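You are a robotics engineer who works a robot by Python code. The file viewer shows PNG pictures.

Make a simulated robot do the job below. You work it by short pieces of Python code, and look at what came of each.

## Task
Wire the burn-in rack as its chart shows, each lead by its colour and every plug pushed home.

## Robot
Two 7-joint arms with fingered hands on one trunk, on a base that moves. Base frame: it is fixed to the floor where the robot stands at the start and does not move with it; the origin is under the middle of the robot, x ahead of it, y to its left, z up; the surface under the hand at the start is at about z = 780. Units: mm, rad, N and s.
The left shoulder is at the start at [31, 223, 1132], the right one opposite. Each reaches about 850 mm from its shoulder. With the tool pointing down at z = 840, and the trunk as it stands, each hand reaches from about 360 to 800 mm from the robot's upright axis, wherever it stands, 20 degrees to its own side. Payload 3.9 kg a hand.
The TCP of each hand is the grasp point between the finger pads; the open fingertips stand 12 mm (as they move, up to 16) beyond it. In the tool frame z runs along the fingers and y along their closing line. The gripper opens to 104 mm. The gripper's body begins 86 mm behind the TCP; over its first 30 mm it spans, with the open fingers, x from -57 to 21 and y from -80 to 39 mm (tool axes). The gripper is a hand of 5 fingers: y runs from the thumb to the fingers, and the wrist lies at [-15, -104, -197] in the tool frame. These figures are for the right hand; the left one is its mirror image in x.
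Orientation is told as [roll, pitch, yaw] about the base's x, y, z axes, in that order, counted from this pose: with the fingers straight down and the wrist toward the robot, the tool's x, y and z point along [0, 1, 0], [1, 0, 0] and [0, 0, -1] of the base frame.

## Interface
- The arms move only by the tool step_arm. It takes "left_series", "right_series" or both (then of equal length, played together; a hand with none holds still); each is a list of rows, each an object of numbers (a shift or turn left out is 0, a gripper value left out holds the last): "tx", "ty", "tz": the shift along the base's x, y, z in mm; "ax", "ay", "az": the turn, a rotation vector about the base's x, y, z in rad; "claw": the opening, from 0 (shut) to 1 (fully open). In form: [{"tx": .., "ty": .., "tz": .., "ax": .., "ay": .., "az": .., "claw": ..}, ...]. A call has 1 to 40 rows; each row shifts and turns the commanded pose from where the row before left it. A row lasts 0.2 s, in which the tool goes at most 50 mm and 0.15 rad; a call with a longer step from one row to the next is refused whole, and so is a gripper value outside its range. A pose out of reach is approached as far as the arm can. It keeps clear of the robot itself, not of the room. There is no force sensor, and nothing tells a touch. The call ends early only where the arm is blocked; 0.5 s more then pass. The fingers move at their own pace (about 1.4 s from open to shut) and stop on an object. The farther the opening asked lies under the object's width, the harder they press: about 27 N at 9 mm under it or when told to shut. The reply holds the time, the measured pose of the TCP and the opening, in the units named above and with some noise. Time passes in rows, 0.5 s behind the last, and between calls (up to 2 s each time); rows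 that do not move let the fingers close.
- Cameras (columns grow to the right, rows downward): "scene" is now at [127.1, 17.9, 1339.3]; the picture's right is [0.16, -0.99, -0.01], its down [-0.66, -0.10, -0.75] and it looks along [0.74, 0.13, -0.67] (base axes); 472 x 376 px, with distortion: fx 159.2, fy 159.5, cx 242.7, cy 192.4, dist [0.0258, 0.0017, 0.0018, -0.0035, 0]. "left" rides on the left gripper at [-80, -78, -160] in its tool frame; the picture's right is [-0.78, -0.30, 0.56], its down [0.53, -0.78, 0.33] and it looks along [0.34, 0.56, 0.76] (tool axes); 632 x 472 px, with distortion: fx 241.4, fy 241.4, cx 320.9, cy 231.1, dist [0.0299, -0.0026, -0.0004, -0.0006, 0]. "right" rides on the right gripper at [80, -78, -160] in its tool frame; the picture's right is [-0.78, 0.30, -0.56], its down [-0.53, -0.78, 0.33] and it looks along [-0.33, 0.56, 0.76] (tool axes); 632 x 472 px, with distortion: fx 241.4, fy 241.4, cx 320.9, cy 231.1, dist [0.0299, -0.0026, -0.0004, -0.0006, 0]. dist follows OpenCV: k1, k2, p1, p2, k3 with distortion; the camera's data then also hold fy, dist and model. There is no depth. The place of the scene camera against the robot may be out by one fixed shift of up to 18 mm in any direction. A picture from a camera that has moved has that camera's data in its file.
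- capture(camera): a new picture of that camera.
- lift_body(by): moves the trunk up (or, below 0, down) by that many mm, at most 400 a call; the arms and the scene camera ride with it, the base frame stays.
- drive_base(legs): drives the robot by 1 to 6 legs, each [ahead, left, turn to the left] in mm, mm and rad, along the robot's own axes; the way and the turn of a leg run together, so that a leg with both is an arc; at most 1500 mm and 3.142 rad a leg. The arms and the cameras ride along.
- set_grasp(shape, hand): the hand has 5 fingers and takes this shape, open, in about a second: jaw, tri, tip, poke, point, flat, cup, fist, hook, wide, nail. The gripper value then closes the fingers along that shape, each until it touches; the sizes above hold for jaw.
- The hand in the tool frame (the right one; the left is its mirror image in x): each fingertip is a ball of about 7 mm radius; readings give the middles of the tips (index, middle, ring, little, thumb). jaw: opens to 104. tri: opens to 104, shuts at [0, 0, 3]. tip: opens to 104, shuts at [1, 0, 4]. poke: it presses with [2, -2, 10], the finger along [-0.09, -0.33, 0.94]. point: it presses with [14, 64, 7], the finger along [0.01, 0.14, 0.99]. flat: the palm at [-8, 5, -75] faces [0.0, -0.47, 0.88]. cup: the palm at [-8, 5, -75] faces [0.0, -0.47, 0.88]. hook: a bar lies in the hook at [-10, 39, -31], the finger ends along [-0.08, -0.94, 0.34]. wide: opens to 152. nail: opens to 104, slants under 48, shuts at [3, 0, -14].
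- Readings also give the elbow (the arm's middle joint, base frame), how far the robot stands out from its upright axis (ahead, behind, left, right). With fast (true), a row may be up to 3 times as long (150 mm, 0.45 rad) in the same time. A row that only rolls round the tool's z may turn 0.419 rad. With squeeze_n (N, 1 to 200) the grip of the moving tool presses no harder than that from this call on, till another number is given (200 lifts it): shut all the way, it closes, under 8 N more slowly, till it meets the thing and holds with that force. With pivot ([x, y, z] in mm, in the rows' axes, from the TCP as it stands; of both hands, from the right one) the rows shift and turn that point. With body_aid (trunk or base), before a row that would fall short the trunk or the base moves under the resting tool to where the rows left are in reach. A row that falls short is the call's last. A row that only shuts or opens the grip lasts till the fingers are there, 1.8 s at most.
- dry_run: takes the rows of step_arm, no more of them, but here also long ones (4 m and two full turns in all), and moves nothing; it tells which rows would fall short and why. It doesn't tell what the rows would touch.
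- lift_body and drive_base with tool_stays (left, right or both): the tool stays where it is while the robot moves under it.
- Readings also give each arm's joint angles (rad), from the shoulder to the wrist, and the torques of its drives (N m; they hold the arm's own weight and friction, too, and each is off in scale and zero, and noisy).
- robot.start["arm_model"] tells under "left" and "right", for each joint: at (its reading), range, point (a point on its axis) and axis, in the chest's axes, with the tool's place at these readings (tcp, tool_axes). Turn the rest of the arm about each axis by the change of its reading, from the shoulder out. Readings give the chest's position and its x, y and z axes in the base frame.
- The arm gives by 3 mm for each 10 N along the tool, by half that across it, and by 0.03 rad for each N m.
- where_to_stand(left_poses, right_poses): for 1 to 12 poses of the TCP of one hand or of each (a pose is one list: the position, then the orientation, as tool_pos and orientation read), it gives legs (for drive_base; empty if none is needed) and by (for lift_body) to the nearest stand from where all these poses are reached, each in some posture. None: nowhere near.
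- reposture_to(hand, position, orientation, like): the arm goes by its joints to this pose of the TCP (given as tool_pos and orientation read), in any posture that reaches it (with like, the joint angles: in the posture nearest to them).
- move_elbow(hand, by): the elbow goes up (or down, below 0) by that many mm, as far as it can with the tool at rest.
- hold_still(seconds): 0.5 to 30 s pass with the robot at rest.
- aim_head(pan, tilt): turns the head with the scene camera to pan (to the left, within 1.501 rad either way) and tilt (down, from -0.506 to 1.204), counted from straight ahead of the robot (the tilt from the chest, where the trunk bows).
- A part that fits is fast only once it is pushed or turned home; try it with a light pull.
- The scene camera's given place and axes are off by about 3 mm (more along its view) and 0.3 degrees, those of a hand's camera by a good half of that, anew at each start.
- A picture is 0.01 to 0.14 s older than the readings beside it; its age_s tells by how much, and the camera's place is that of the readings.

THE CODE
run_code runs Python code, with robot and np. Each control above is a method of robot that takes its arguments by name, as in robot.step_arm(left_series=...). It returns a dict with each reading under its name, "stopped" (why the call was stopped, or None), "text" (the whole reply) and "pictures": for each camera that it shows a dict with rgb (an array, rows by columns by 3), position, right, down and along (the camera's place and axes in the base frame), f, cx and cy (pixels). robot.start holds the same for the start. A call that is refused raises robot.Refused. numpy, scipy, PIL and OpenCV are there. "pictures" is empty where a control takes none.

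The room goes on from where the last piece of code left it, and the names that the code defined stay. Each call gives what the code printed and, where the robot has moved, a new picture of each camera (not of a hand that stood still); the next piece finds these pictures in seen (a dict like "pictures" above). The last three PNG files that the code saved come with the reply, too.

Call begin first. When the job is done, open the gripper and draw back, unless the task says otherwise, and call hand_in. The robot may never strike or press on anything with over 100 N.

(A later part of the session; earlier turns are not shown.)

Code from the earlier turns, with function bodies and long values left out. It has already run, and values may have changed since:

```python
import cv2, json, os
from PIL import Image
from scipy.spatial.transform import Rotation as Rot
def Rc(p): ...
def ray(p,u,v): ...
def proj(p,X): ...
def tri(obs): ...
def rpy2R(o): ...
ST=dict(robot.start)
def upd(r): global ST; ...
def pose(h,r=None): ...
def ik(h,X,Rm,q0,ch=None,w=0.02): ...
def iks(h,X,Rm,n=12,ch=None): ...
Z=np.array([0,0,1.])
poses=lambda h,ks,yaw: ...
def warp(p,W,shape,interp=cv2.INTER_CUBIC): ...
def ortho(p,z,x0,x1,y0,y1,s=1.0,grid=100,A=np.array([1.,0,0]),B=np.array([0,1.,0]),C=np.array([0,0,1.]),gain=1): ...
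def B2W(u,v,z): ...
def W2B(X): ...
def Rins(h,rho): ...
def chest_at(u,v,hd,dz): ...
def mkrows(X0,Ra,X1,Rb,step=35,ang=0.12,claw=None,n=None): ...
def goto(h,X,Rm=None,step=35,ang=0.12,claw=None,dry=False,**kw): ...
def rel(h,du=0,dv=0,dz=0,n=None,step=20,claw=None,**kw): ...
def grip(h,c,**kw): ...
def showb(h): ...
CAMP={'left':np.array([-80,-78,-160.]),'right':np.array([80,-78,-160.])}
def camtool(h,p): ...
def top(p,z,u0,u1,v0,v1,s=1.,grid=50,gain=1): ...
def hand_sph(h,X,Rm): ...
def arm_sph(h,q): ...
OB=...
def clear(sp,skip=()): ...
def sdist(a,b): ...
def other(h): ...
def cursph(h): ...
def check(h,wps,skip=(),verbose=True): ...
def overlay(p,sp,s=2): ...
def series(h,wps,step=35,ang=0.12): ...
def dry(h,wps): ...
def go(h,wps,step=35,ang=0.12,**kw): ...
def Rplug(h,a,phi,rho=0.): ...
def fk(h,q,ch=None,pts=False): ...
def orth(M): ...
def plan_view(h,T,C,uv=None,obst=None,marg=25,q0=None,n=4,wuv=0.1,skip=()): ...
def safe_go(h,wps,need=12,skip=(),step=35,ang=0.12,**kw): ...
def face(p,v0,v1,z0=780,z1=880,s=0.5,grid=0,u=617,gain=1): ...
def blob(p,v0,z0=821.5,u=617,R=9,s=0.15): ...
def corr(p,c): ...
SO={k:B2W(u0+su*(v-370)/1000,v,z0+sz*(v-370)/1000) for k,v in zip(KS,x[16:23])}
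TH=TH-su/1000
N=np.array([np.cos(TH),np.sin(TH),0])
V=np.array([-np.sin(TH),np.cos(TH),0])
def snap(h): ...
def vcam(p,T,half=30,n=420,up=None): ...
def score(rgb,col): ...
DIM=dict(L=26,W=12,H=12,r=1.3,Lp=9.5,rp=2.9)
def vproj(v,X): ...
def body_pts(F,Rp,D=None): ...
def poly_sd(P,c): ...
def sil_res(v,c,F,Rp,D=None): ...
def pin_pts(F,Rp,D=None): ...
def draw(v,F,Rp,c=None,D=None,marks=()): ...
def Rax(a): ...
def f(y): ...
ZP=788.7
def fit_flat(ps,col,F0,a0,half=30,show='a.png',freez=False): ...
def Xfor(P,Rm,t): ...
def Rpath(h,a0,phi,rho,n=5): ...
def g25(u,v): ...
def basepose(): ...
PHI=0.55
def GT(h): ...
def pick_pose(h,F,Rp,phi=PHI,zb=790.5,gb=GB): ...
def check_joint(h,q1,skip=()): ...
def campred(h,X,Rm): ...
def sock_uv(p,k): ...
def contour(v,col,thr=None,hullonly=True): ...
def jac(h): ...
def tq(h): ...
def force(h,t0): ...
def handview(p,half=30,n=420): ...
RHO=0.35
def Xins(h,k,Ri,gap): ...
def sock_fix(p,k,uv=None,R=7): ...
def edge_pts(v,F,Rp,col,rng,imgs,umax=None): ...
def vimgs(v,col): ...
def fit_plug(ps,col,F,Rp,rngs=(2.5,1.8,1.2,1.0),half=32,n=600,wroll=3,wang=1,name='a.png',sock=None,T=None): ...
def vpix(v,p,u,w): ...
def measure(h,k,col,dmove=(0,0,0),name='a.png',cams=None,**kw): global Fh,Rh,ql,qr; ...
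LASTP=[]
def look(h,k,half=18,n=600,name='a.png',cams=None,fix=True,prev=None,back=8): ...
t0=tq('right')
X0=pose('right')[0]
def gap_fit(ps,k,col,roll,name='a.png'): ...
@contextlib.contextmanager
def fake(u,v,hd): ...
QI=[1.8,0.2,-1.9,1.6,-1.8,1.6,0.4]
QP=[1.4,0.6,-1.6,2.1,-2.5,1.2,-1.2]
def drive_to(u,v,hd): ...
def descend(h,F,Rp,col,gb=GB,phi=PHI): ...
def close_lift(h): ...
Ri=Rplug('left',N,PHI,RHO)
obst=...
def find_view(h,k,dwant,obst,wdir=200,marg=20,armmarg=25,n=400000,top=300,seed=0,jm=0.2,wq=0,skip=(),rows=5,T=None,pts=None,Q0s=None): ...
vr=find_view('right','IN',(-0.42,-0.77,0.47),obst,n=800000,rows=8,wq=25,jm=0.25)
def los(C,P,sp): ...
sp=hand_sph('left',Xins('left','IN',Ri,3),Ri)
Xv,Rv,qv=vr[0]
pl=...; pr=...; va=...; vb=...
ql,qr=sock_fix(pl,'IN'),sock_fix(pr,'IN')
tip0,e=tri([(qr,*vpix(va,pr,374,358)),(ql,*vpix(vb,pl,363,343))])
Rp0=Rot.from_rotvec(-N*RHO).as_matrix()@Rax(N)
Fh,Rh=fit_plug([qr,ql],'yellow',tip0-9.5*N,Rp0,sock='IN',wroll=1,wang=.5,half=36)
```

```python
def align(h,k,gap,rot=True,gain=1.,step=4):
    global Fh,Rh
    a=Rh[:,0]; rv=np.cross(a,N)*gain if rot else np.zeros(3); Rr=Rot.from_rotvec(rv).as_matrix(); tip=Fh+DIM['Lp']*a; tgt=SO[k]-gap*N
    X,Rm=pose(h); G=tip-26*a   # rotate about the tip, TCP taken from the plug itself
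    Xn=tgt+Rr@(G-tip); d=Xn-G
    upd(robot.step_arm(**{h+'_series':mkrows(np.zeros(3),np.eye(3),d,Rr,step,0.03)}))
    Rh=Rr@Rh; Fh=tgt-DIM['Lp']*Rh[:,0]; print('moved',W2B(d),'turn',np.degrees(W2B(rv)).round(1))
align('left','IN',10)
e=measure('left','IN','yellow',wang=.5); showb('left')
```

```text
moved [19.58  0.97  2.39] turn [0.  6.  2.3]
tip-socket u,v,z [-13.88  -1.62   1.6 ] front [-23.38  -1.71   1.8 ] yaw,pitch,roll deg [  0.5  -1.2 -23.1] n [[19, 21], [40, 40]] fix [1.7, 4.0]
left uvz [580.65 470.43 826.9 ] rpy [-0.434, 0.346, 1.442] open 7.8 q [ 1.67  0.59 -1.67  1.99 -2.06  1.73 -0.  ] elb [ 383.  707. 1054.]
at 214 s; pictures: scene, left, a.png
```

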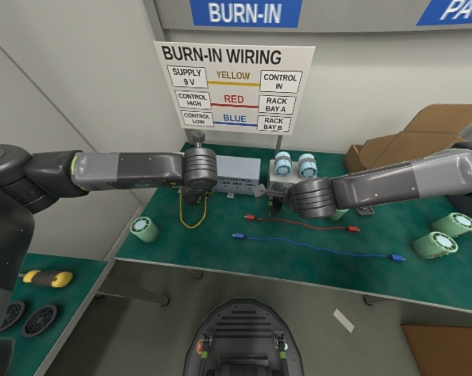

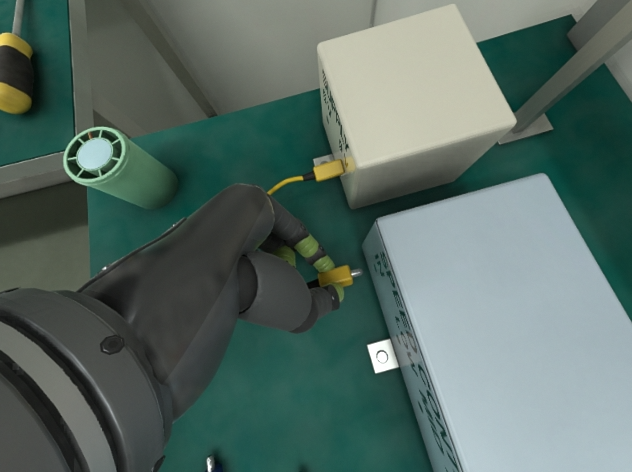

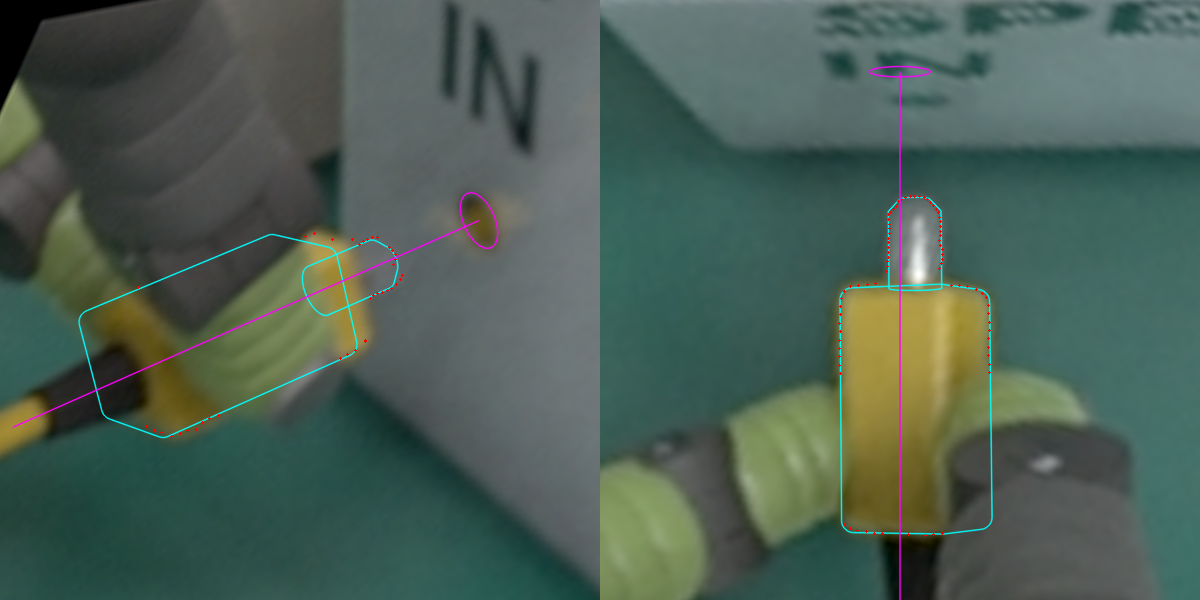

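```python
def sock_fix(p,k,uv=None,R=9,lim=2.6):
    S_=SO[k]
    if uv is None:
        n=180; v=vcam(p,S_,R,n,up=N); g=v['rgb'][...,2].astype(np.float32); a=np.linspace(0,2*np.pi,40)
        tm=np.zeros((n,n),np.uint8); cv2.fillPoly(tm,[(vproj(v,S_+3.3*(np.cos(a)[:,None]*V+np.sin(a)[:,None]*Z))*16).astype(np.int32)],255,cv2.LINE_AA,4)
        tb=cv2.GaussianBlur(tm.astype(np.float32),(0,0),5); mk=cv2.dilate(tm,cv2.getStructuringElement(cv2.MORPH_ELLIPSE,(31,31)))
        m=int(lim/v['mmpx']); res=cv2.matchTemplate(g,-tb[m:-m,m:-m],cv2.TM_CCOEFF_NORMED,mask=(mk[m:-m,m:-m]>0).astype(np.float32))
        i,j=np.unravel_index(np.argmax(res),res.shape); sc=res[i,j]; i=i-m+v['cy']; j=j-m+v['cx']
        if sc<0.7: print('weak socket match',p.get('h'),round(float(sc),2))
        d=Rc(v)@np.array([(j-v['cx'])/v['f'],(i-v['cy'])/v['f'],1])
    else: d=ray(p,*uv)[1]
    e=S_-p['position']; d=d/np.linalg.norm(d); D=np.linalg.norm(e); e=e/D
    Rr=Rot.from_rotvec(np.cross(d,e)).as_matrix(); q=dict(p); q['right'],q['down'],q['along']=(Rr@Rc(p)).T; q['fix']=np.linalg.norm(np.cross(d,e))*D
    return q
Fh=SO['IN']+B2W(-20,0.3,0.8)
e=measure('left','IN','yellow',wang=.5)
```

```text
tip-socket u,v,z [-11.11   2.14  -1.76] front [-20.53   1.09  -1.18] yaw,pitch,roll deg [  6.4  -3.5 -31. ] n [[27, 22], [41, 34]] fix [1.7, 0.5]
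at 214 s; pictures: a.png
```

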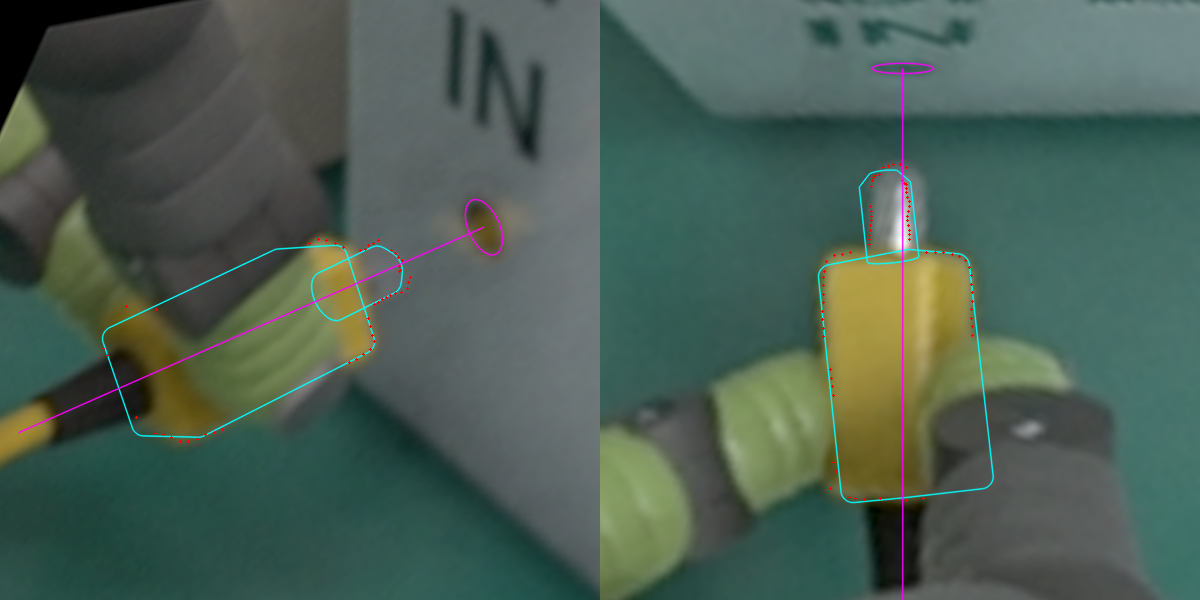

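```python
Fh=SO['IN']+B2W(-19.8,0.5,-0.2); Rh=Rot.from_rotvec(-N*0.33).as_matrix()@Rax(N)
e=measure('left','IN','yellow',wang=1,rngs=(1.0,0.9,0.8))
```

```text
tip-socket u,v,z [-10.84   0.53  -0.28] front [-20.34   0.42  -0.23] yaw,pitch,roll deg [  0.7  -0.3 -20.1] n [[28, 23], [41, 41]] fix [1.7, 0.5]
at 214 s; pictures: a.png
```

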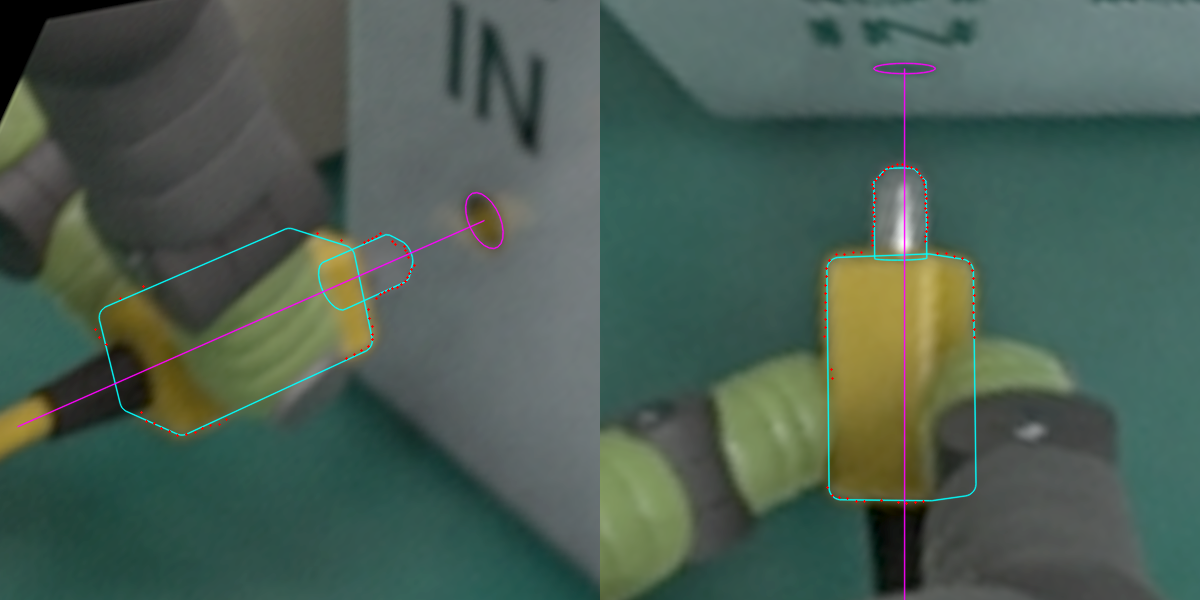

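```python
PREV=list(LASTP)
align('left','IN',3,rot=False,step=3)
e=measure('left','IN','yellow',wang=2,rngs=(1.0,0.9,0.8))
look('left','IN',name='b.png');
```

```text
moved [ 7.84 -0.53  0.28] turn [0. 0. 0.]
tip-socket u,v,z [-2.6  -0.81  1.07] front [-12.1   -0.86   0.86] yaw,pitch,roll deg [  0.3   1.2 -22.7] n [[25, 24], [41, 39]] fix [1.8, 1.2]
weak socket match left 0.7
at 215 s; pictures: scene, left, a.png, b.png
```

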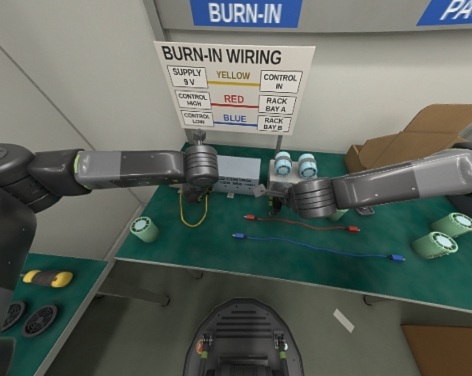

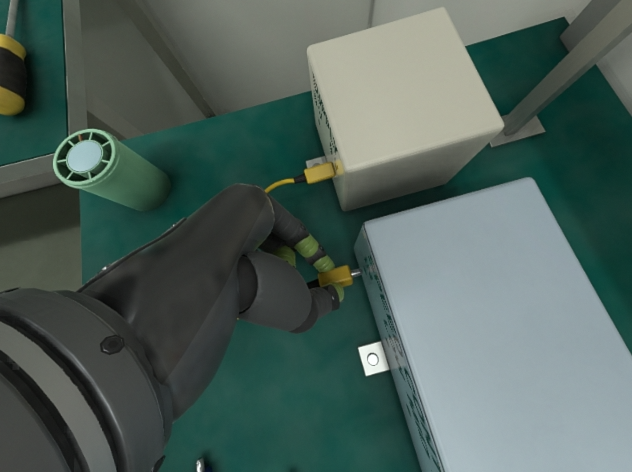

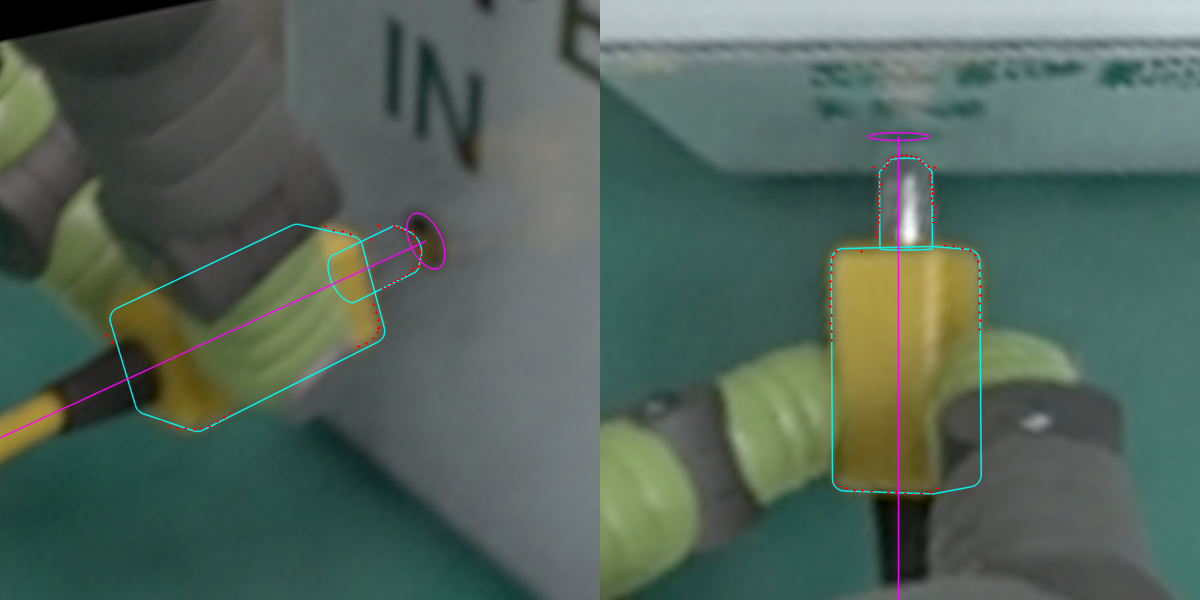

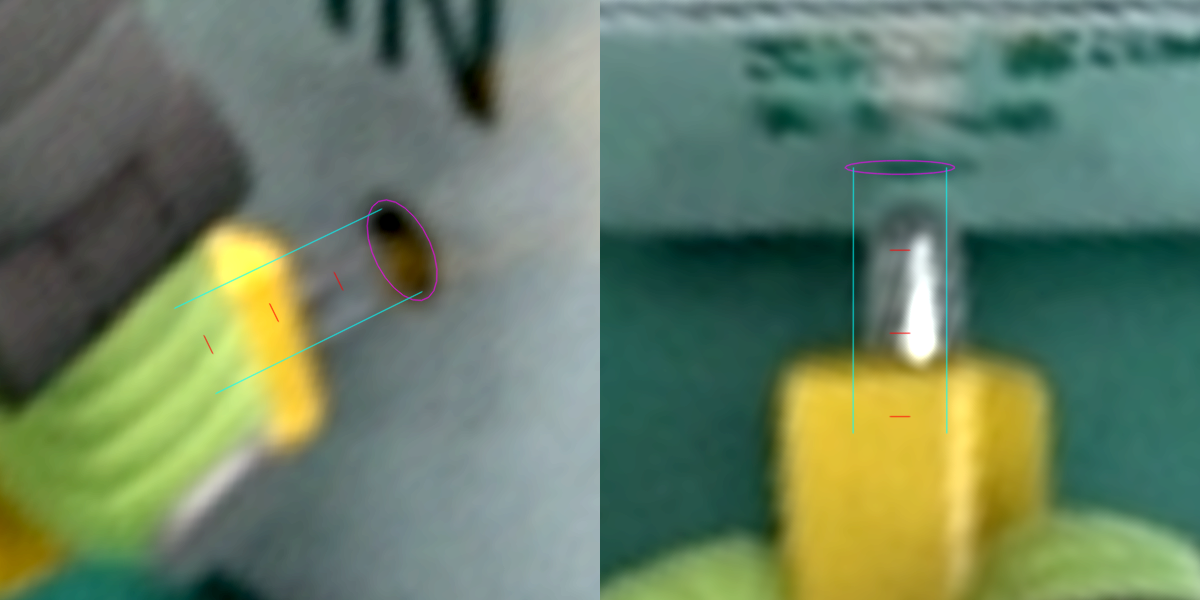

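```python
def push(h,n,lim,d=1.5):
    for i in range(n):
        rel(h,d,n=1); F_=force(h,t0); print(W2B(pose(h)[0]-X0),F_,ST[h+'_opening'],ST[h+'_fingertips'][0],ST[h+'_fingertips'][4])
        if F_[0]>lim: return True
    return False
PREV=list(LASTP); t0=tq('left'); X0=pose('left')[0]
rel('left',1.0,0.2,-0.1,n=1); push('left',4,7)
look('left','IN',half=24,prev=PREV,fix=False,back=12);
```

```text
[1.99 0.74 1.1 ] [ 0.99 -0.23 -0.5 ] 7.8 [-0.3, 10.4, 5.2] [0.3, -13.0, 3.4]
[2.07 0.35 0.6 ] [ 2.64 -0.21 -0.52] 7.8 [-0.3, 10.4, 5.2] [0.3, -13.0, 3.4]
[4.29 1.95 0.4 ] [ 3.43  0.12 -0.01] 7.9 [-0.3, 10.4, 5.2] [0.3, -13.0, 3.4]
[5.24 0.83 2.1 ] [ 5.31 -0.5  -0.69] 7.9 [-0.3, 10.4, 5.2] [1.8, -12.0, 3.3]
at 219 s; pictures: scene, left, a.png
```

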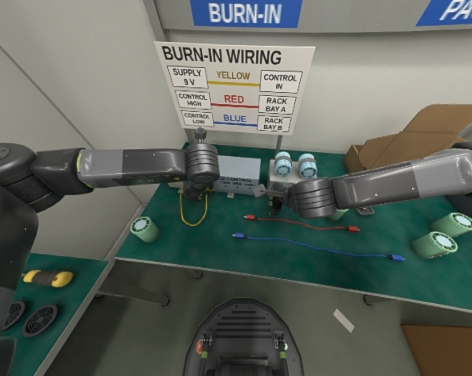

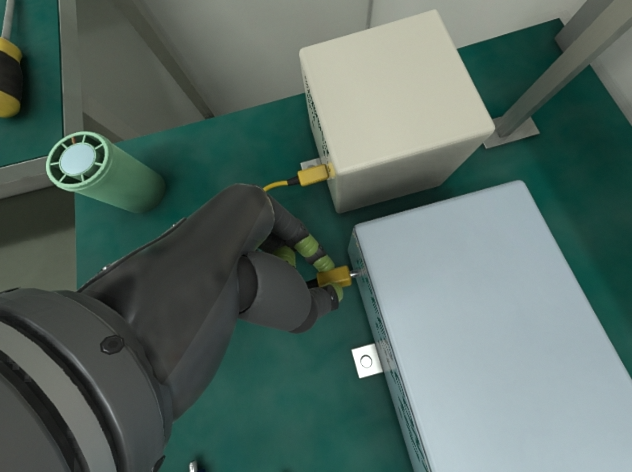

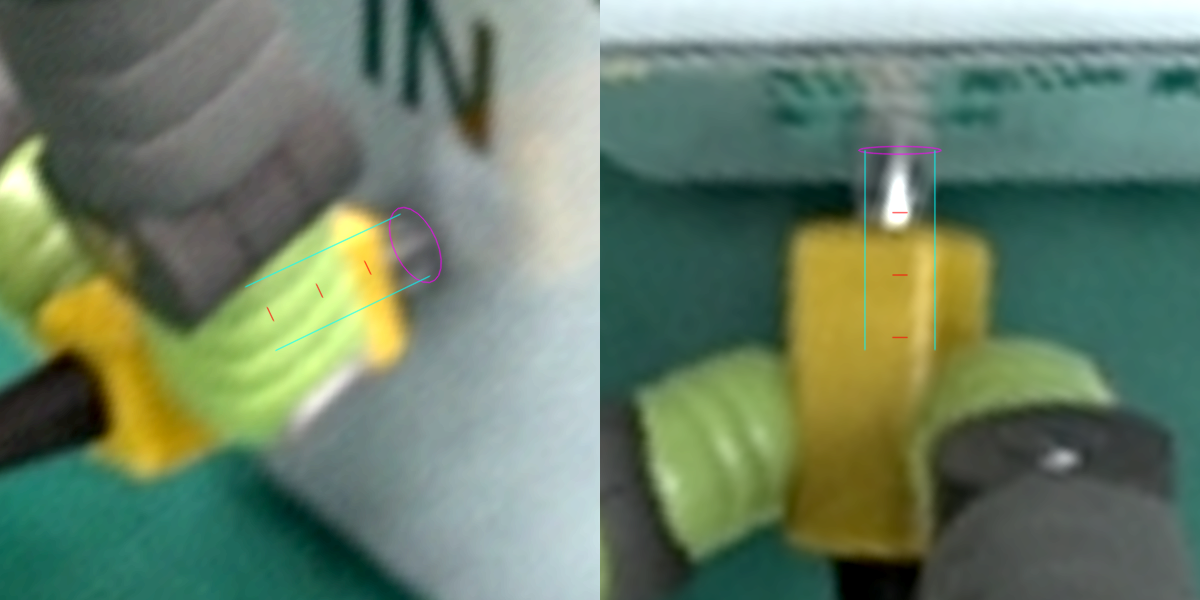

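```python
upd(robot.step_arm(left_series=[{'claw':0.0},{}],squeeze_n=15)); ims=[]
for j in range(3):
    done=push('left',3,15); ims.append(look('left','IN',half=24,n=500,prev=PREV,fix=False,back=14,name=None))
    if done: break
Image.fromarray(np.vstack(ims)).save('a.png')
```

```text
[4.88 1.57 0.2 ] [10.67 -1.11  0.59] 6.7 [-11.3, 8.9, 4.5] [-2.2, -11.2, 3.1]
[ 9.15 -1.6   2.9 ] [ 6.25  2.66 -3.63] 5.3 [-1.1, 9.6, 3.8] [-0.9, -11.8, 3.1]
[ 9.5  -1.83  2.8 ] [ 7.32  2.67 -1.73] 5.3 [-1.1, 9.6, 3.8] [-0.9, -11.8, 3.1]
[ 9.92 -2.36  2.2 ] [ 8.13  3.98 -2.02] 5.3 [-1.1, 9.6, 3.8] [-0.9, -11.8, 3.1]
[9.82 0.48 1.6 ] [10.97  2.25 -2.49] 5.3 [-1.1, 9.6, 3.8] [-0.2, -12.5, 2.5]
[14.09 -0.33  1.6 ] [ 7.93  1.99 -1.86] 5.3 [-1.1, 9.6, 3.8] [-0.2, -12.5, 2.5]
[14.3  -0.39  1.6 ] [10.28  1.81 -2.5 ] 5.3 [-1.1, 9.6, 3.8] [-0.2, -12.5, 2.5]
[14.33 -0.49  1.5 ] [11.7   0.76 -2.15] 5.3 [-1.0, 10.0, 5.1] [-0.3, -11.1, 2.7]
[14.81 -0.38  1.4 ] [14.25  1.27 -2.49] 5.3 [-1.0, 10.0, 5.1] [1.2, -10.6, 3.0]
at 225 s; pictures: scene, left, a.png
```

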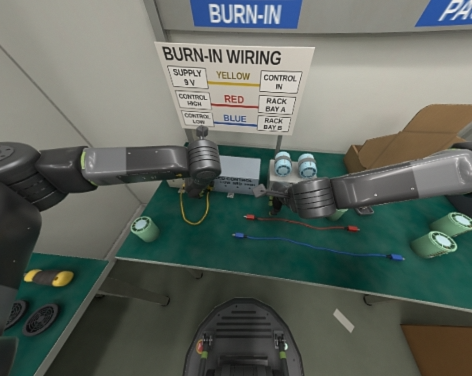

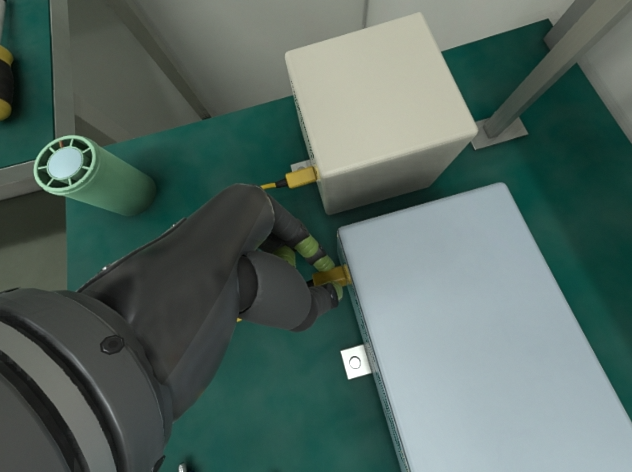

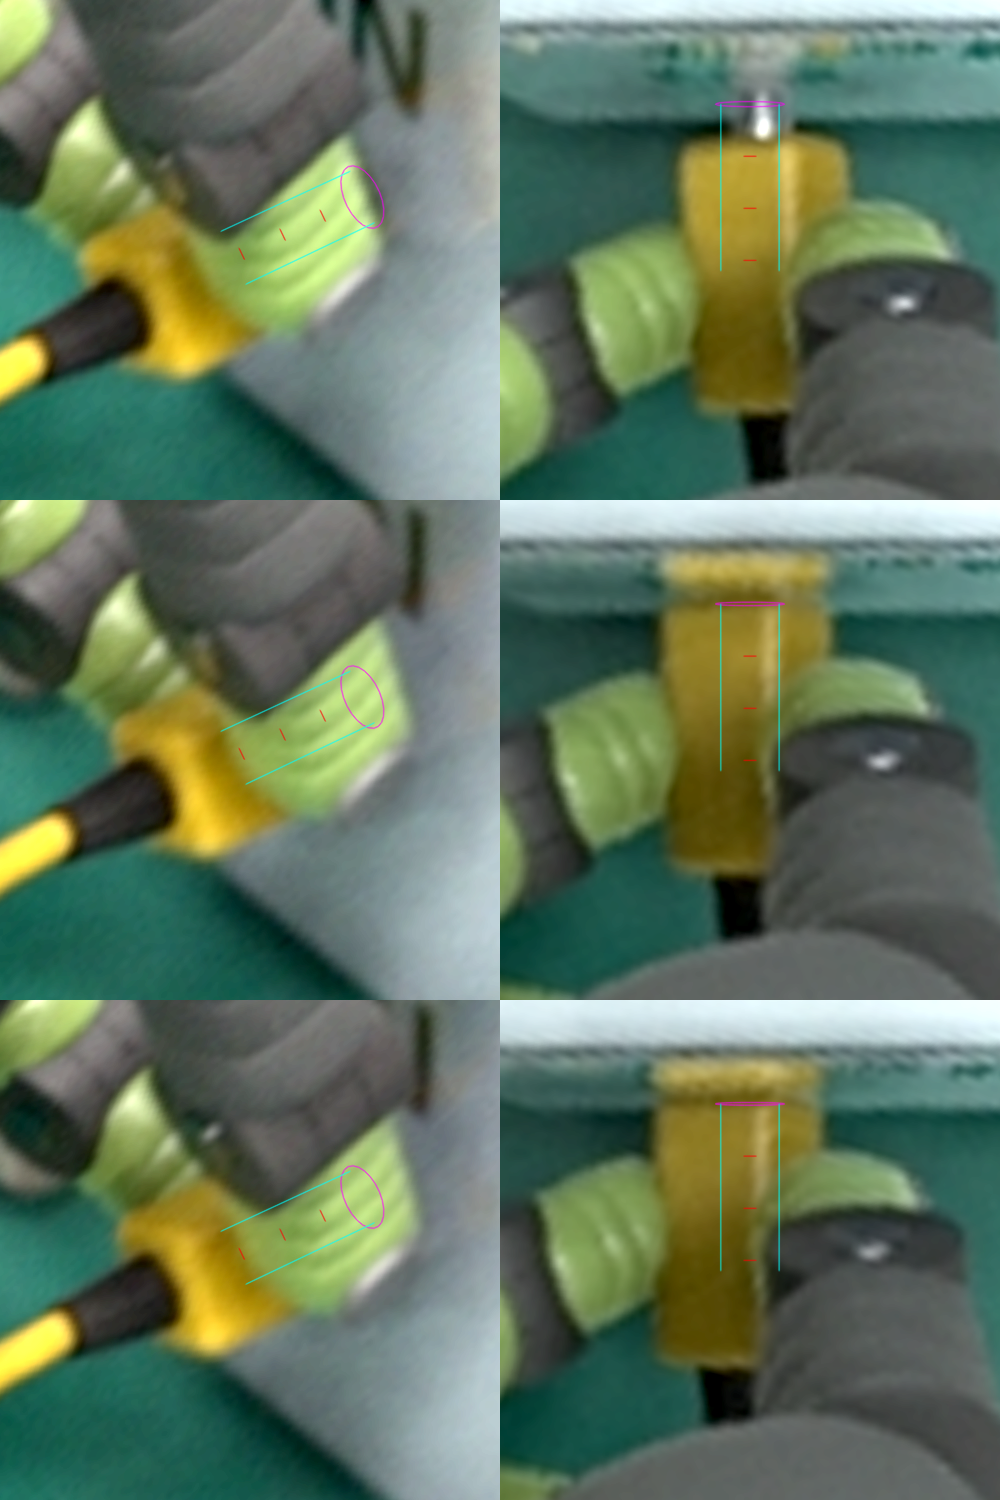

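```python
def relax(h,target=1.5):
    for i in range(8):
        F_=force(h,t0)
        if F_[0]<target+1.2: break
        rel(h,-min(4,max(1,(F_[0]-target)/2.2)),n=2)
    print('relaxed',W2B(pose(h)[0]-X0),force(h,t0))
def release(h,op=0.22):
    grip(h,op); X,Rm=pose(h); go(h,[(X-Rm[:,2]*40,Rm)],step=8); showb(h)
push('left',1,17); relax('left',0)
rel('left',-1.5,n=2); print('pull',W2B(pose('left')[0]-X0),force('left',t0)); rel('left',-1,n=1); print('pull',W2B(pose('left')[0]-X0),force('left',t0))
rel('left',8.5,step=2); print('again',W2B(pose('left')[0]-X0),force('left',t0)); relax('left',2)
release('left')
look('left','IN',half=30,prev=PREV,fix=False,back=14); gap_fit(LASTP[:1],'IN','yellow',-0.35,name='b.png');
```

```text
[15.77 -0.99  1.2 ] [16.13  0.6  -2.35] 5.3 [-0.4, 11.5, 5.4] [1.2, -10.6, 3.0]
relaxed [12.49 -0.98  1.2 ] [-0.91  3.26  0.59]
pull [11.26  1.41  0.9 ] [-0.26  1.42  0.99]
pull [11.98 -0.99  1.3 ] [-3.51  4.13  1.31]
again [15.16 -0.1   1.4 ] [ 9.13  1.26 -1.14]
relaxed [14.88  0.25  1.6 ] [ 2.7   3.07 -0.11]
left uvz [587.06 481.95 858.7 ] rpy [-0.437, 0.344, 1.439] open 23.8 q [ 1.75  0.62 -1.61  2.   -1.99  1.78 -0.06] elb [ 378.  717. 1067.]
IN gap -0.21 roll -21.2 grow 0.07
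at 235 s; pictures: scene, left, a.png, b.png
```

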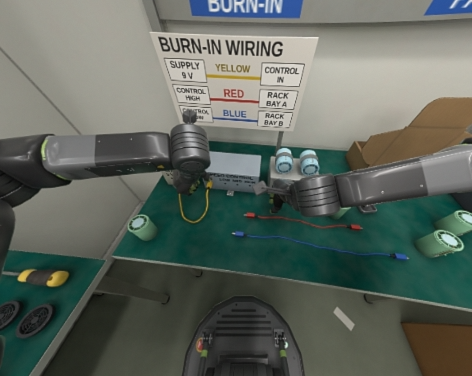

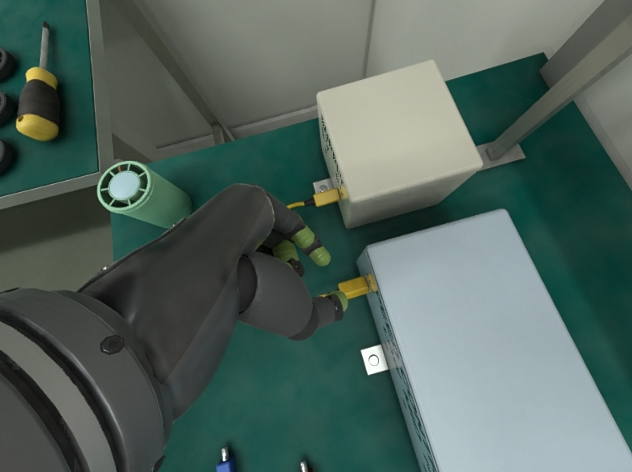

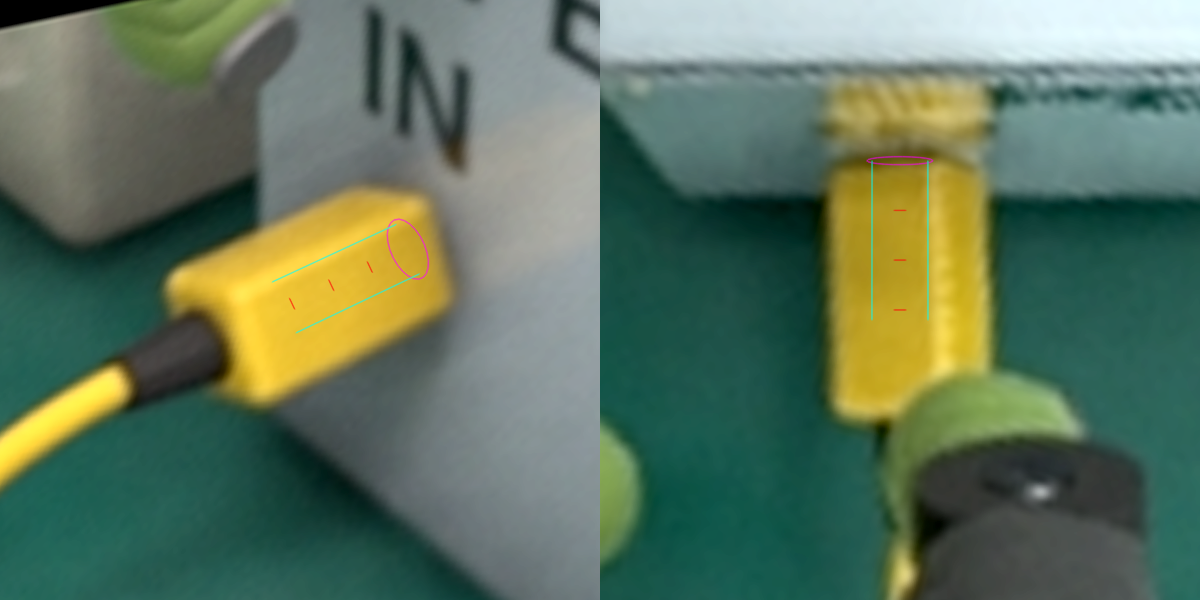

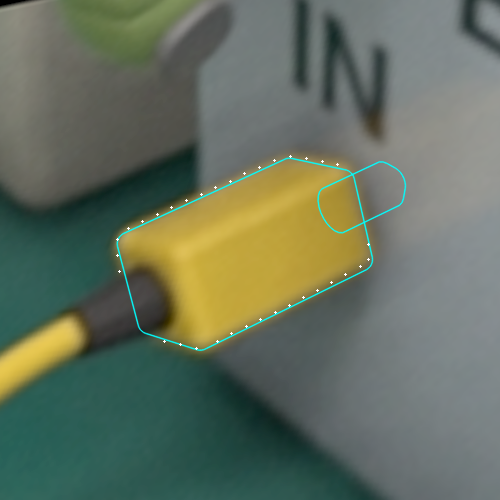

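```python
OB['yplug2']=([583,459,810],[622,477,830]); OB['yloop']=([430,455,780],[585,580,815])
X,Rm=pose('left')
safe_go('left',[(X+B2W(-25,20,55),Rm),(B2W(530,600,940),rpy2R([0,0,TH+0.1]))]); showb('left')
pr=snap('right'); Fr1,Rr1=fit_flat([pr],'red',B2W(520,326,ZP),V); Fb1,Rb1=fit_flat([pr],'blue',B2W(452,355,ZP),V,show='b.png')
Ri=Rplug('right',N,PHI,RHO)
for nm,(X,Rm),q0 in [('r1',pick_pose('right',Fr1,Rr1),QP),('b1',pick_pose('right',Fb1,Rb1),QP),('HIGH',(Xins('right','HIGH',Ri,20),Ri),QI),('LOW',(Xins('right','LOW',Ri,20),Ri),QI),('LOW',(Xins('right','LOW',Ri,-10),Ri),QI)]:
    q,e1,e2,m=ik('right',X,Rm,q0); print(nm,q,round(e1,1),round(m,2),W2B(fk('right',q,pts=True)[2][3]).round())
```

```text
left path clear {'supply': 45, 'control': 37, 'yloop': 56, 'yplug2': 48} jm 0.28 err 0.0 q [ 1.88  1.22 -1.48  2.2  -1.92  1.37 -2.15]
left uvz [531.41 598.42 941.2 ] rpy [0.003, 0.003, -0.113] open 23.8 q [ 2.06  1.21 -1.69  2.19 -1.9   1.3  -2.12] elb [ 217.  823. 1108.]
red front [519.86 324.37 788.7 ] dir deg 89.8 med res 0.13
blue front [451.62 351.94 788.7 ] dir deg 89.0 med res 0.1
r1 [ 1.22  0.74 -1.48  2.31 -2.75  1.25 -1.19] 0.0 0.11 [ 425. -113.  943.]
b1 [ 1.48  0.54 -1.85  2.44 -2.84  1.45 -0.77] 0.0 0.02 [474. -53. 990.]
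HIGH [ 1.99  0.06 -2.02  1.83 -1.74  1.55  0.57] 0.0 0.45 [ 493.   99. 1144.]
LOW [ 1.91 -0.17 -1.94  1.52 -1.72  1.62  0.49] 0.0 0.23 [ 481.  175. 1118.]
LOW [ 1.88 -0.16 -1.94  1.43 -1.75  1.61  0.4 ] 0.0 0.25 [ 484.  171. 1110.]
at 239 s; pictures: scene, left, a.png, b.png
```

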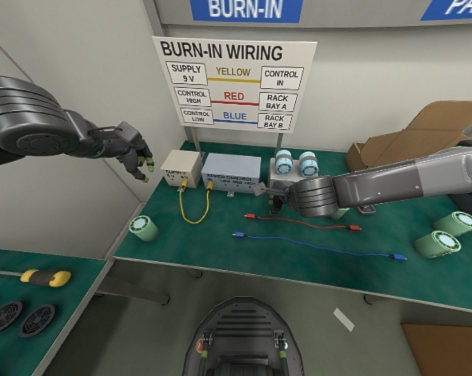

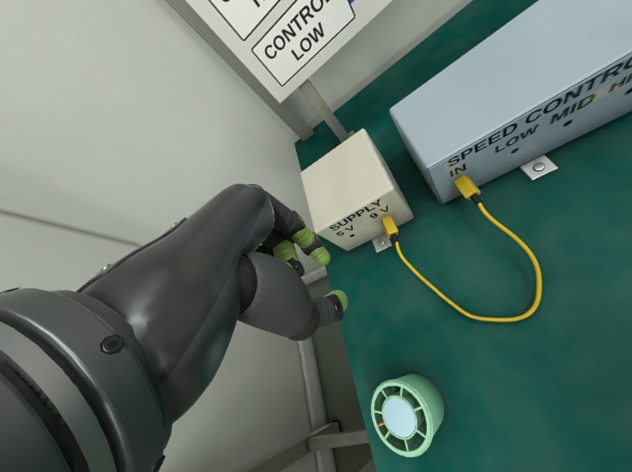

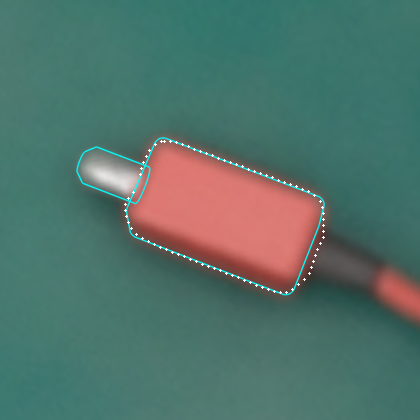

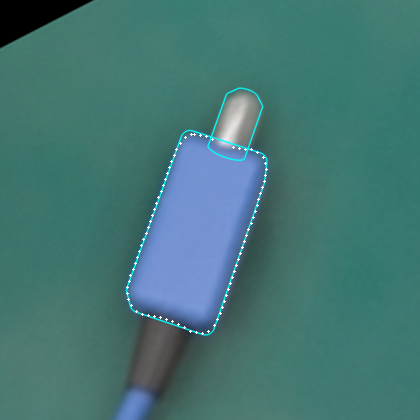

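```python
for st in [(50,270,0.12),(40,280,0.2),(30,300,0.15),(50,250,0.2),(20,280,0.25)]:
  with fake(*st):
    print(st)
    for nm,(X,Rm),q0 in [('r1',pick_pose('right',Fr1,Rr1),QP),('b1',pick_pose('right',Fb1,Rb1),QP),('HIGH',(Xins('right','HIGH',Ri,20),Ri),QI),('LOW',(Xins('right','LOW',Ri,20),Ri),QI),('LOW',(Xins('right','LOW',Ri,-10),Ri),QI)]:
        q,e1,e2,m=ik('right',X,Rm,q0); print('   ',nm,q,round(e1,1),round(m,2),W2B(fk('right',q,pts=True)[2][3]).round())
print(ST['stands out'])
```

```text
(50, 270, 0.12)
    r1 [ 1.27  0.7  -1.47  2.16 -2.67  1.15 -1.25] 0.0 0.19 [ 392. -112.  953.]
    b1 [ 1.43  0.57 -1.73  2.31 -2.78  1.33 -0.91] 0.0 0.09 [422. -73. 980.]
    HIGH [ 1.94  0.06 -2.    1.66 -1.78  1.55  0.42] 0.0 0.46 [ 451.   90. 1128.]
    LOW [ 1.85 -0.18 -1.92  1.33 -1.77  1.62  0.33] 0.0 0.22 [ 436.  168. 1101.]
    LOW [ 1.82 -0.18 -1.9   1.22 -1.81  1.61  0.23] 0.0 0.22 [ 437.  169. 1091.]
(40, 280, 0.2)
    r1 [ 1.18  0.82 -1.36  2.2  -2.68  1.15 -1.28] 0.0 0.19 [ 385. -112.  946.]
    b1 [ 1.35  0.71 -1.65  2.36 -2.8   1.34 -0.96] 0.0 0.06 [416. -76. 968.]
    HIGH [ 1.96  0.18 -2.03  1.73 -1.79  1.55  0.45] 0.0 0.46 [ 459.   92. 1133.]
    LOW [ 1.89 -0.06 -1.96  1.43 -1.75  1.59  0.38] 0.0 0.34 [ 447.  172. 1113.]
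    LOW [ 1.86 -0.06 -1.95  1.32 -1.78  1.59  0.28] 0.0 0.35 [ 448.  170. 1103.]
(30, 300, 0.15)
    r1 [ 1.16  0.82 -1.32  2.16 -2.63  1.1  -1.38] 0.0 0.24 [ 354. -107.  942.]
    b1 [ 1.26  0.74 -1.54  2.33 -2.77  1.29 -1.1 ] 0.0 0.09 [376. -83. 952.]
    HIGH [ 1.94  0.19 -2.01  1.71 -1.82  1.54  0.38] 0.0 0.47 [ 440.   90. 1128.]
    LOW [ 1.88 -0.06 -1.95  1.42 -1.77  1.58  0.33] 0.0 0.34 [ 431.  172. 1110.]
    LOW [ 1.85 -0.06 -1.93  1.3  -1.81  1.57  0.23] 0.0 0.34 [ 432.  172. 1100.]
(50, 250, 0.2)
    r1 [ 1.3   0.73 -1.51  2.19 -2.7   1.19 -1.16] 0.0 0.16 [ 419. -113.  960.]
    b1 [ 1.5   0.57 -1.8   2.32 -2.78  1.37 -0.8 ] 0.0 0.08 [453. -61. 997.]
    HIGH [ 1.95  0.09 -2.01  1.67 -1.75  1.56  0.47] 0.0 0.45 [ 466.   91. 1131.]
    LOW [ 1.86 -0.15 -1.94  1.33 -1.74  1.62  0.37] 0.0 0.25 [ 448.  169. 1104.]
    LOW [ 1.83 -0.14 -1.92  1.22 -1.78  1.61  0.27] 0.0 0.26 [ 449.  168. 1095.]
(20, 280, 0.25)
    r1 [ 1.15  0.88 -1.31  2.18 -2.65  1.13 -1.31] 0.0 0.21 [ 373. -110.  948.]
    b1 [ 1.29  0.78 -1.57  2.34 -2.79  1.32 -1.01] 0.0 0.07 [400. -79. 963.]
    HIGH [ 1.95  0.25 -2.03  1.72 -1.81  1.55  0.41] 0.0 0.46 [ 450.   90. 1129.]
    LOW [ 1.89  0.   -1.98  1.41 -1.75  1.58  0.36] 0.0 0.41 [ 439.  172. 1112.]
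    LOW [ 1.86  0.01 -1.96  1.3  -1.79  1.58  0.26] 0.0 0.41 [ 440.  171. 1102.]
[513.0, 419.0, 591.0, 486.0]
at 239 s; pictures: none, as the robot has not moved
```

```python
del OB['m2hi']
safe_go('right',[(B2W(540,250,880),pose('right')[1])])
drive_to(40,275,0.17)
grip('right',0.2,squeeze_n=11)
Xp,Rp_=pick_pose('right',Fr1,Rr1)
safe_go('right',[(Xp+[0,0,60],Rp_),(Xp+[0,0,16],Rp_)],need=8); showb('right')
pr=snap('right'); Fr1,Rr1=fit_flat([pr],'red',Fr1,Rr1[:,0])
```

```text
right path clear {'table': 54, 'control': 51, 'rack': 31, 'fans': 41} jm 0.22 err 0.0 q [ 1.89  0.73 -1.72  2.3  -2.15  1.37 -1.38]
base [ 45.01 272.76   0.  ] 0.171
right path clear {'table': 17, 'control': 55, 'rack': 53} jm 0.24 err 0.0 q [ 1.29  0.78 -1.43  2.19 -2.63  1.16 -1.26]
right uvz [519.33 304.85 809.6 ] rpy [0.548, -0.003, -0.22] open 23.4 q [ 1.73  0.74 -1.93  2.2  -2.65  1.   -0.91] elb [ 416. -101. 1060.]
red front [520.17 325.34 788.7 ] dir deg 90.3 med res 0.18
at 244 s; pictures: scene, right, left, a.png
```

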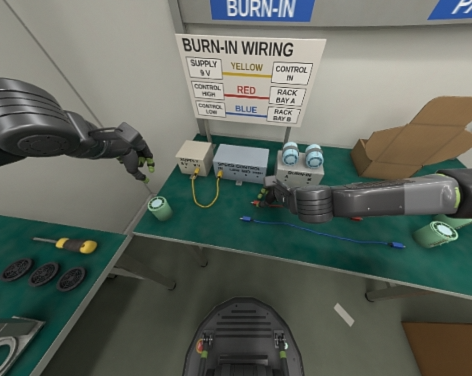

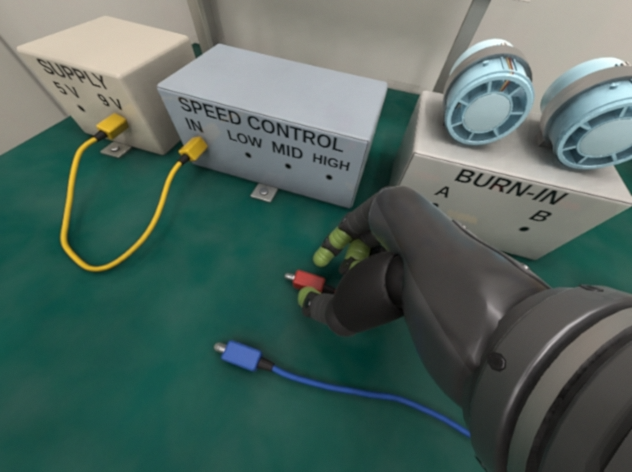

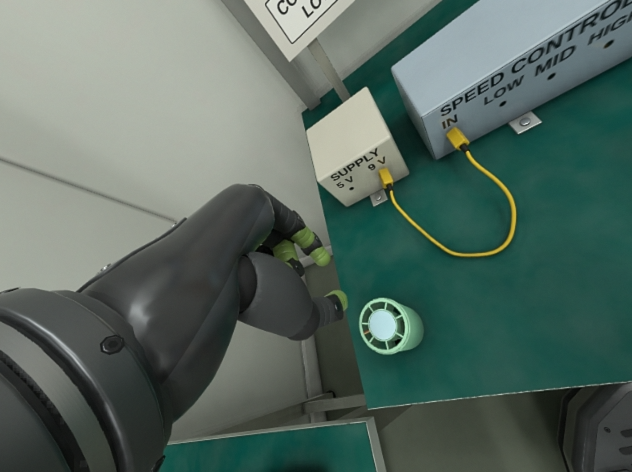

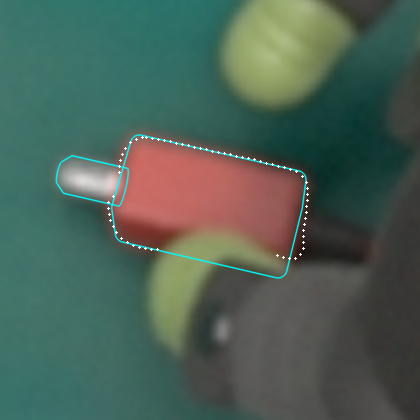

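```python
Fr1,Rr1=descend('right',Fr1,Rr1,'red',gb=17)
```

```text
0 [-0.29  0.29  1.96] [-0.55  0.29  0.44]
1 [-0.15  1.04  1.36] [-0.15 -1.36  1.48]
2 [ 0.04 -0.76 -0.44] [-0.97 -1.7   1.14]
3 [-0.1  -0.59 -0.64] [ 0.87  1.94 -2.11]
4 [ 0.49 -1.89 -0.24] [-0.6  -0.76 -2.58]
5 [ 0.66 -1.75 -0.24] [ 0.42  1.61 -4.18]
red front [519.6 324.6 788.7] dir deg 91.4 med res 0.27
grip point in plug frame [-16.41   0.24   1.78]
at 250 s; pictures: scene, right, a.png
```

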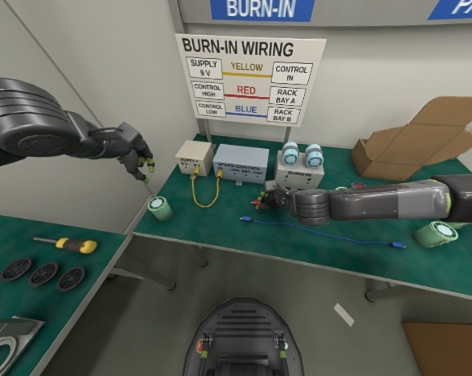

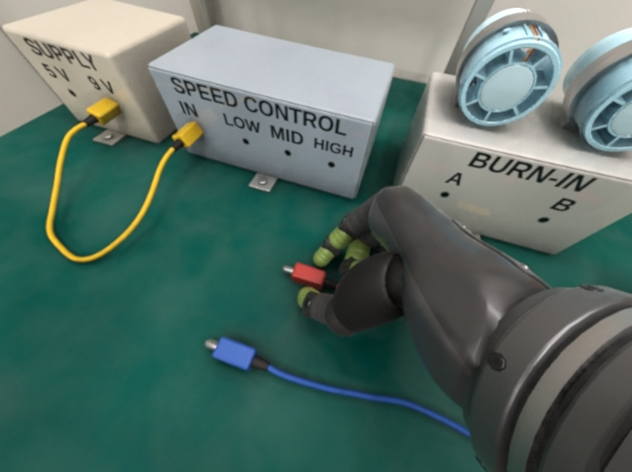

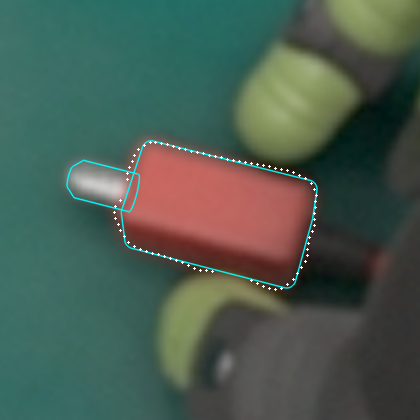

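```python
def close_lift(h,sq=11):
    p0=snap(h); grip(h,0.0,squeeze_n=sq); rel(h,n=3); p1=snap(h)
    rel(h,dz=12,n=3); p2=snap(h); print(ST[h+'_opening'],ST[h+'_fingertips'][0],ST[h+'_fingertips'][4])
    return [p0,p1,p2]
pg=close_lift('right')
if 4<ST['right_opening']<11:
    Ri=Rplug('right',N,PHI,RHO); Rs=Rpath('right',Rr1[:,0],PHI,RHO,3)
    wps=[(pose('right')[0]+[0,0,15],pose('right')[1]),(B2W(528,322,825),Rs[1]),(Xins('right','HIGH',Ri,30),Ri)]
    safe_go('right',wps,need=10,step=12,ang=0.07); showb('right')
pr=snap('right'); Image.fromarray(np.hstack([handview(p)['rgb'] for p in pg+[pr]])).save('a.png')
obst=np.vstack([arm_sph('right',ik('right',Xins('right','HIGH',Ri,g),Ri,ST['right_joint angles'])[0]) for g in (0,-10)]+[cursph('right')])
vl=find_view('left','HIGH',(-0.4,0.8,0.42),obst,n=800000,rows=8,wq=25,jm=0.25)
sp=hand_sph('right',Xins('right','HIGH',Ri,3),Ri)
for X,Rm,q in vl: print([round(los(X+Rm@CAMP['left'],SO['HIGH']-g*N,sp)) for g in (0,5,10)])
```

```text
10.1 [0.2, 12.2, 4.3] [1.1, -11.9, 3.3]
right path clear {'table': 26, 'control': 48, 'rack': 51} jm 0.24 err 0.0 q [ 1.95  0.13 -2.02  1.72 -1.78  1.55  0.46]
right uvz [561.88 324.78 822.7 ] rpy [0.55, 0.345, -1.781] open 8.7 q [ 1.72  0.21 -1.74  1.73 -2.    1.81  0.37] elb [ 460.   69. 1060.]
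0 left cam [563. 457. 878.] dir [-0.28  0.88  0.39] D 149 uv 514 142 tcp [705. 329. 919.] rpy [ 1.14 -0.47 -2.16] q [ 1.27  0.36 -1.09  1.16 -0.66  0.65  0.81] elb [321. 649. 938.]
1 left cam [519. 467. 903.] dir [-0.47  0.76  0.45] D 185 uv 509 292 tcp [668. 342. 919.] rpy [ 0.72 -0.87 -1.93] q [ 1.67  0.47 -1.9   1.23 -2.49 -0.71 -2.67] elb [ 329.  685. 1043.]
2 left cam [555. 469. 905.] dir [-0.29  0.82  0.49] D 174 uv 532 221 tcp [689. 329. 923.] rpy [ 0.91 -0.64 -2.15] q [ 1.76  0.35 -2.03  1.07 -2.57 -0.81 -2.73] elb [ 350.  650. 1070.]
3 left cam [548. 479. 904.] dir [-0.31  0.83  0.46] D 183 uv 513 175 tcp [703. 361. 910.] rpy [ 0.86 -0.59 -1.96] q [ 1.77  0.42 -2.01  1.16 -2.57 -0.61 -2.75] elb [ 338.  672. 1071.]
4 left cam [532. 493. 915.] dir [-0.36  0.81  0.46] D 205 uv 530 200 tcp [697. 389. 915.] rpy [ 0.72 -0.73 -1.79] q [ 1.74  0.52 -1.96  1.24 -2.51 -0.57 -2.67] elb [ 321.  697. 1064.]
5 left cam [513. 484. 896.] dir [-0.47  0.8   0.38] D 198 uv 524 262 tcp [673. 376. 921.] rpy [ 0.75 -0.92 -1.86] q [ 1.58  0.57 -1.78  1.29 -2.49 -0.65 -2.74] elb [ 309.  708. 1022.]
6 left cam [549. 481. 910.] dir [-0.3   0.82  0.48] D 187 uv 531 219 tcp [698. 355. 916.] rpy [ 0.76 -0.73 -1.95] q [ 1.75  0.39 -2.03  1.08 -2.52 -0.76 -2.63] elb [ 343.  663. 1067.]
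7 left cam [517. 475. 909.] dir [-0.45  0.76  0.46] D 194 uv 512 231 tcp [679. 366. 917.] rpy [ 0.79 -0.71 -1.86] q [ 1.7   0.54 -1.88  1.33 -2.54 -0.51 -2.75] elb [ 317.  703. 1054.]
[15, 11, 7]
[11, 7, 3]
[15, 11, 7]
[15, 11, 7]
[14, 10, 6]
[11, 7, 3]
[15, 11, 7]
[11, 8, 4]
at 260 s; pictures: scene, right, a.png
```

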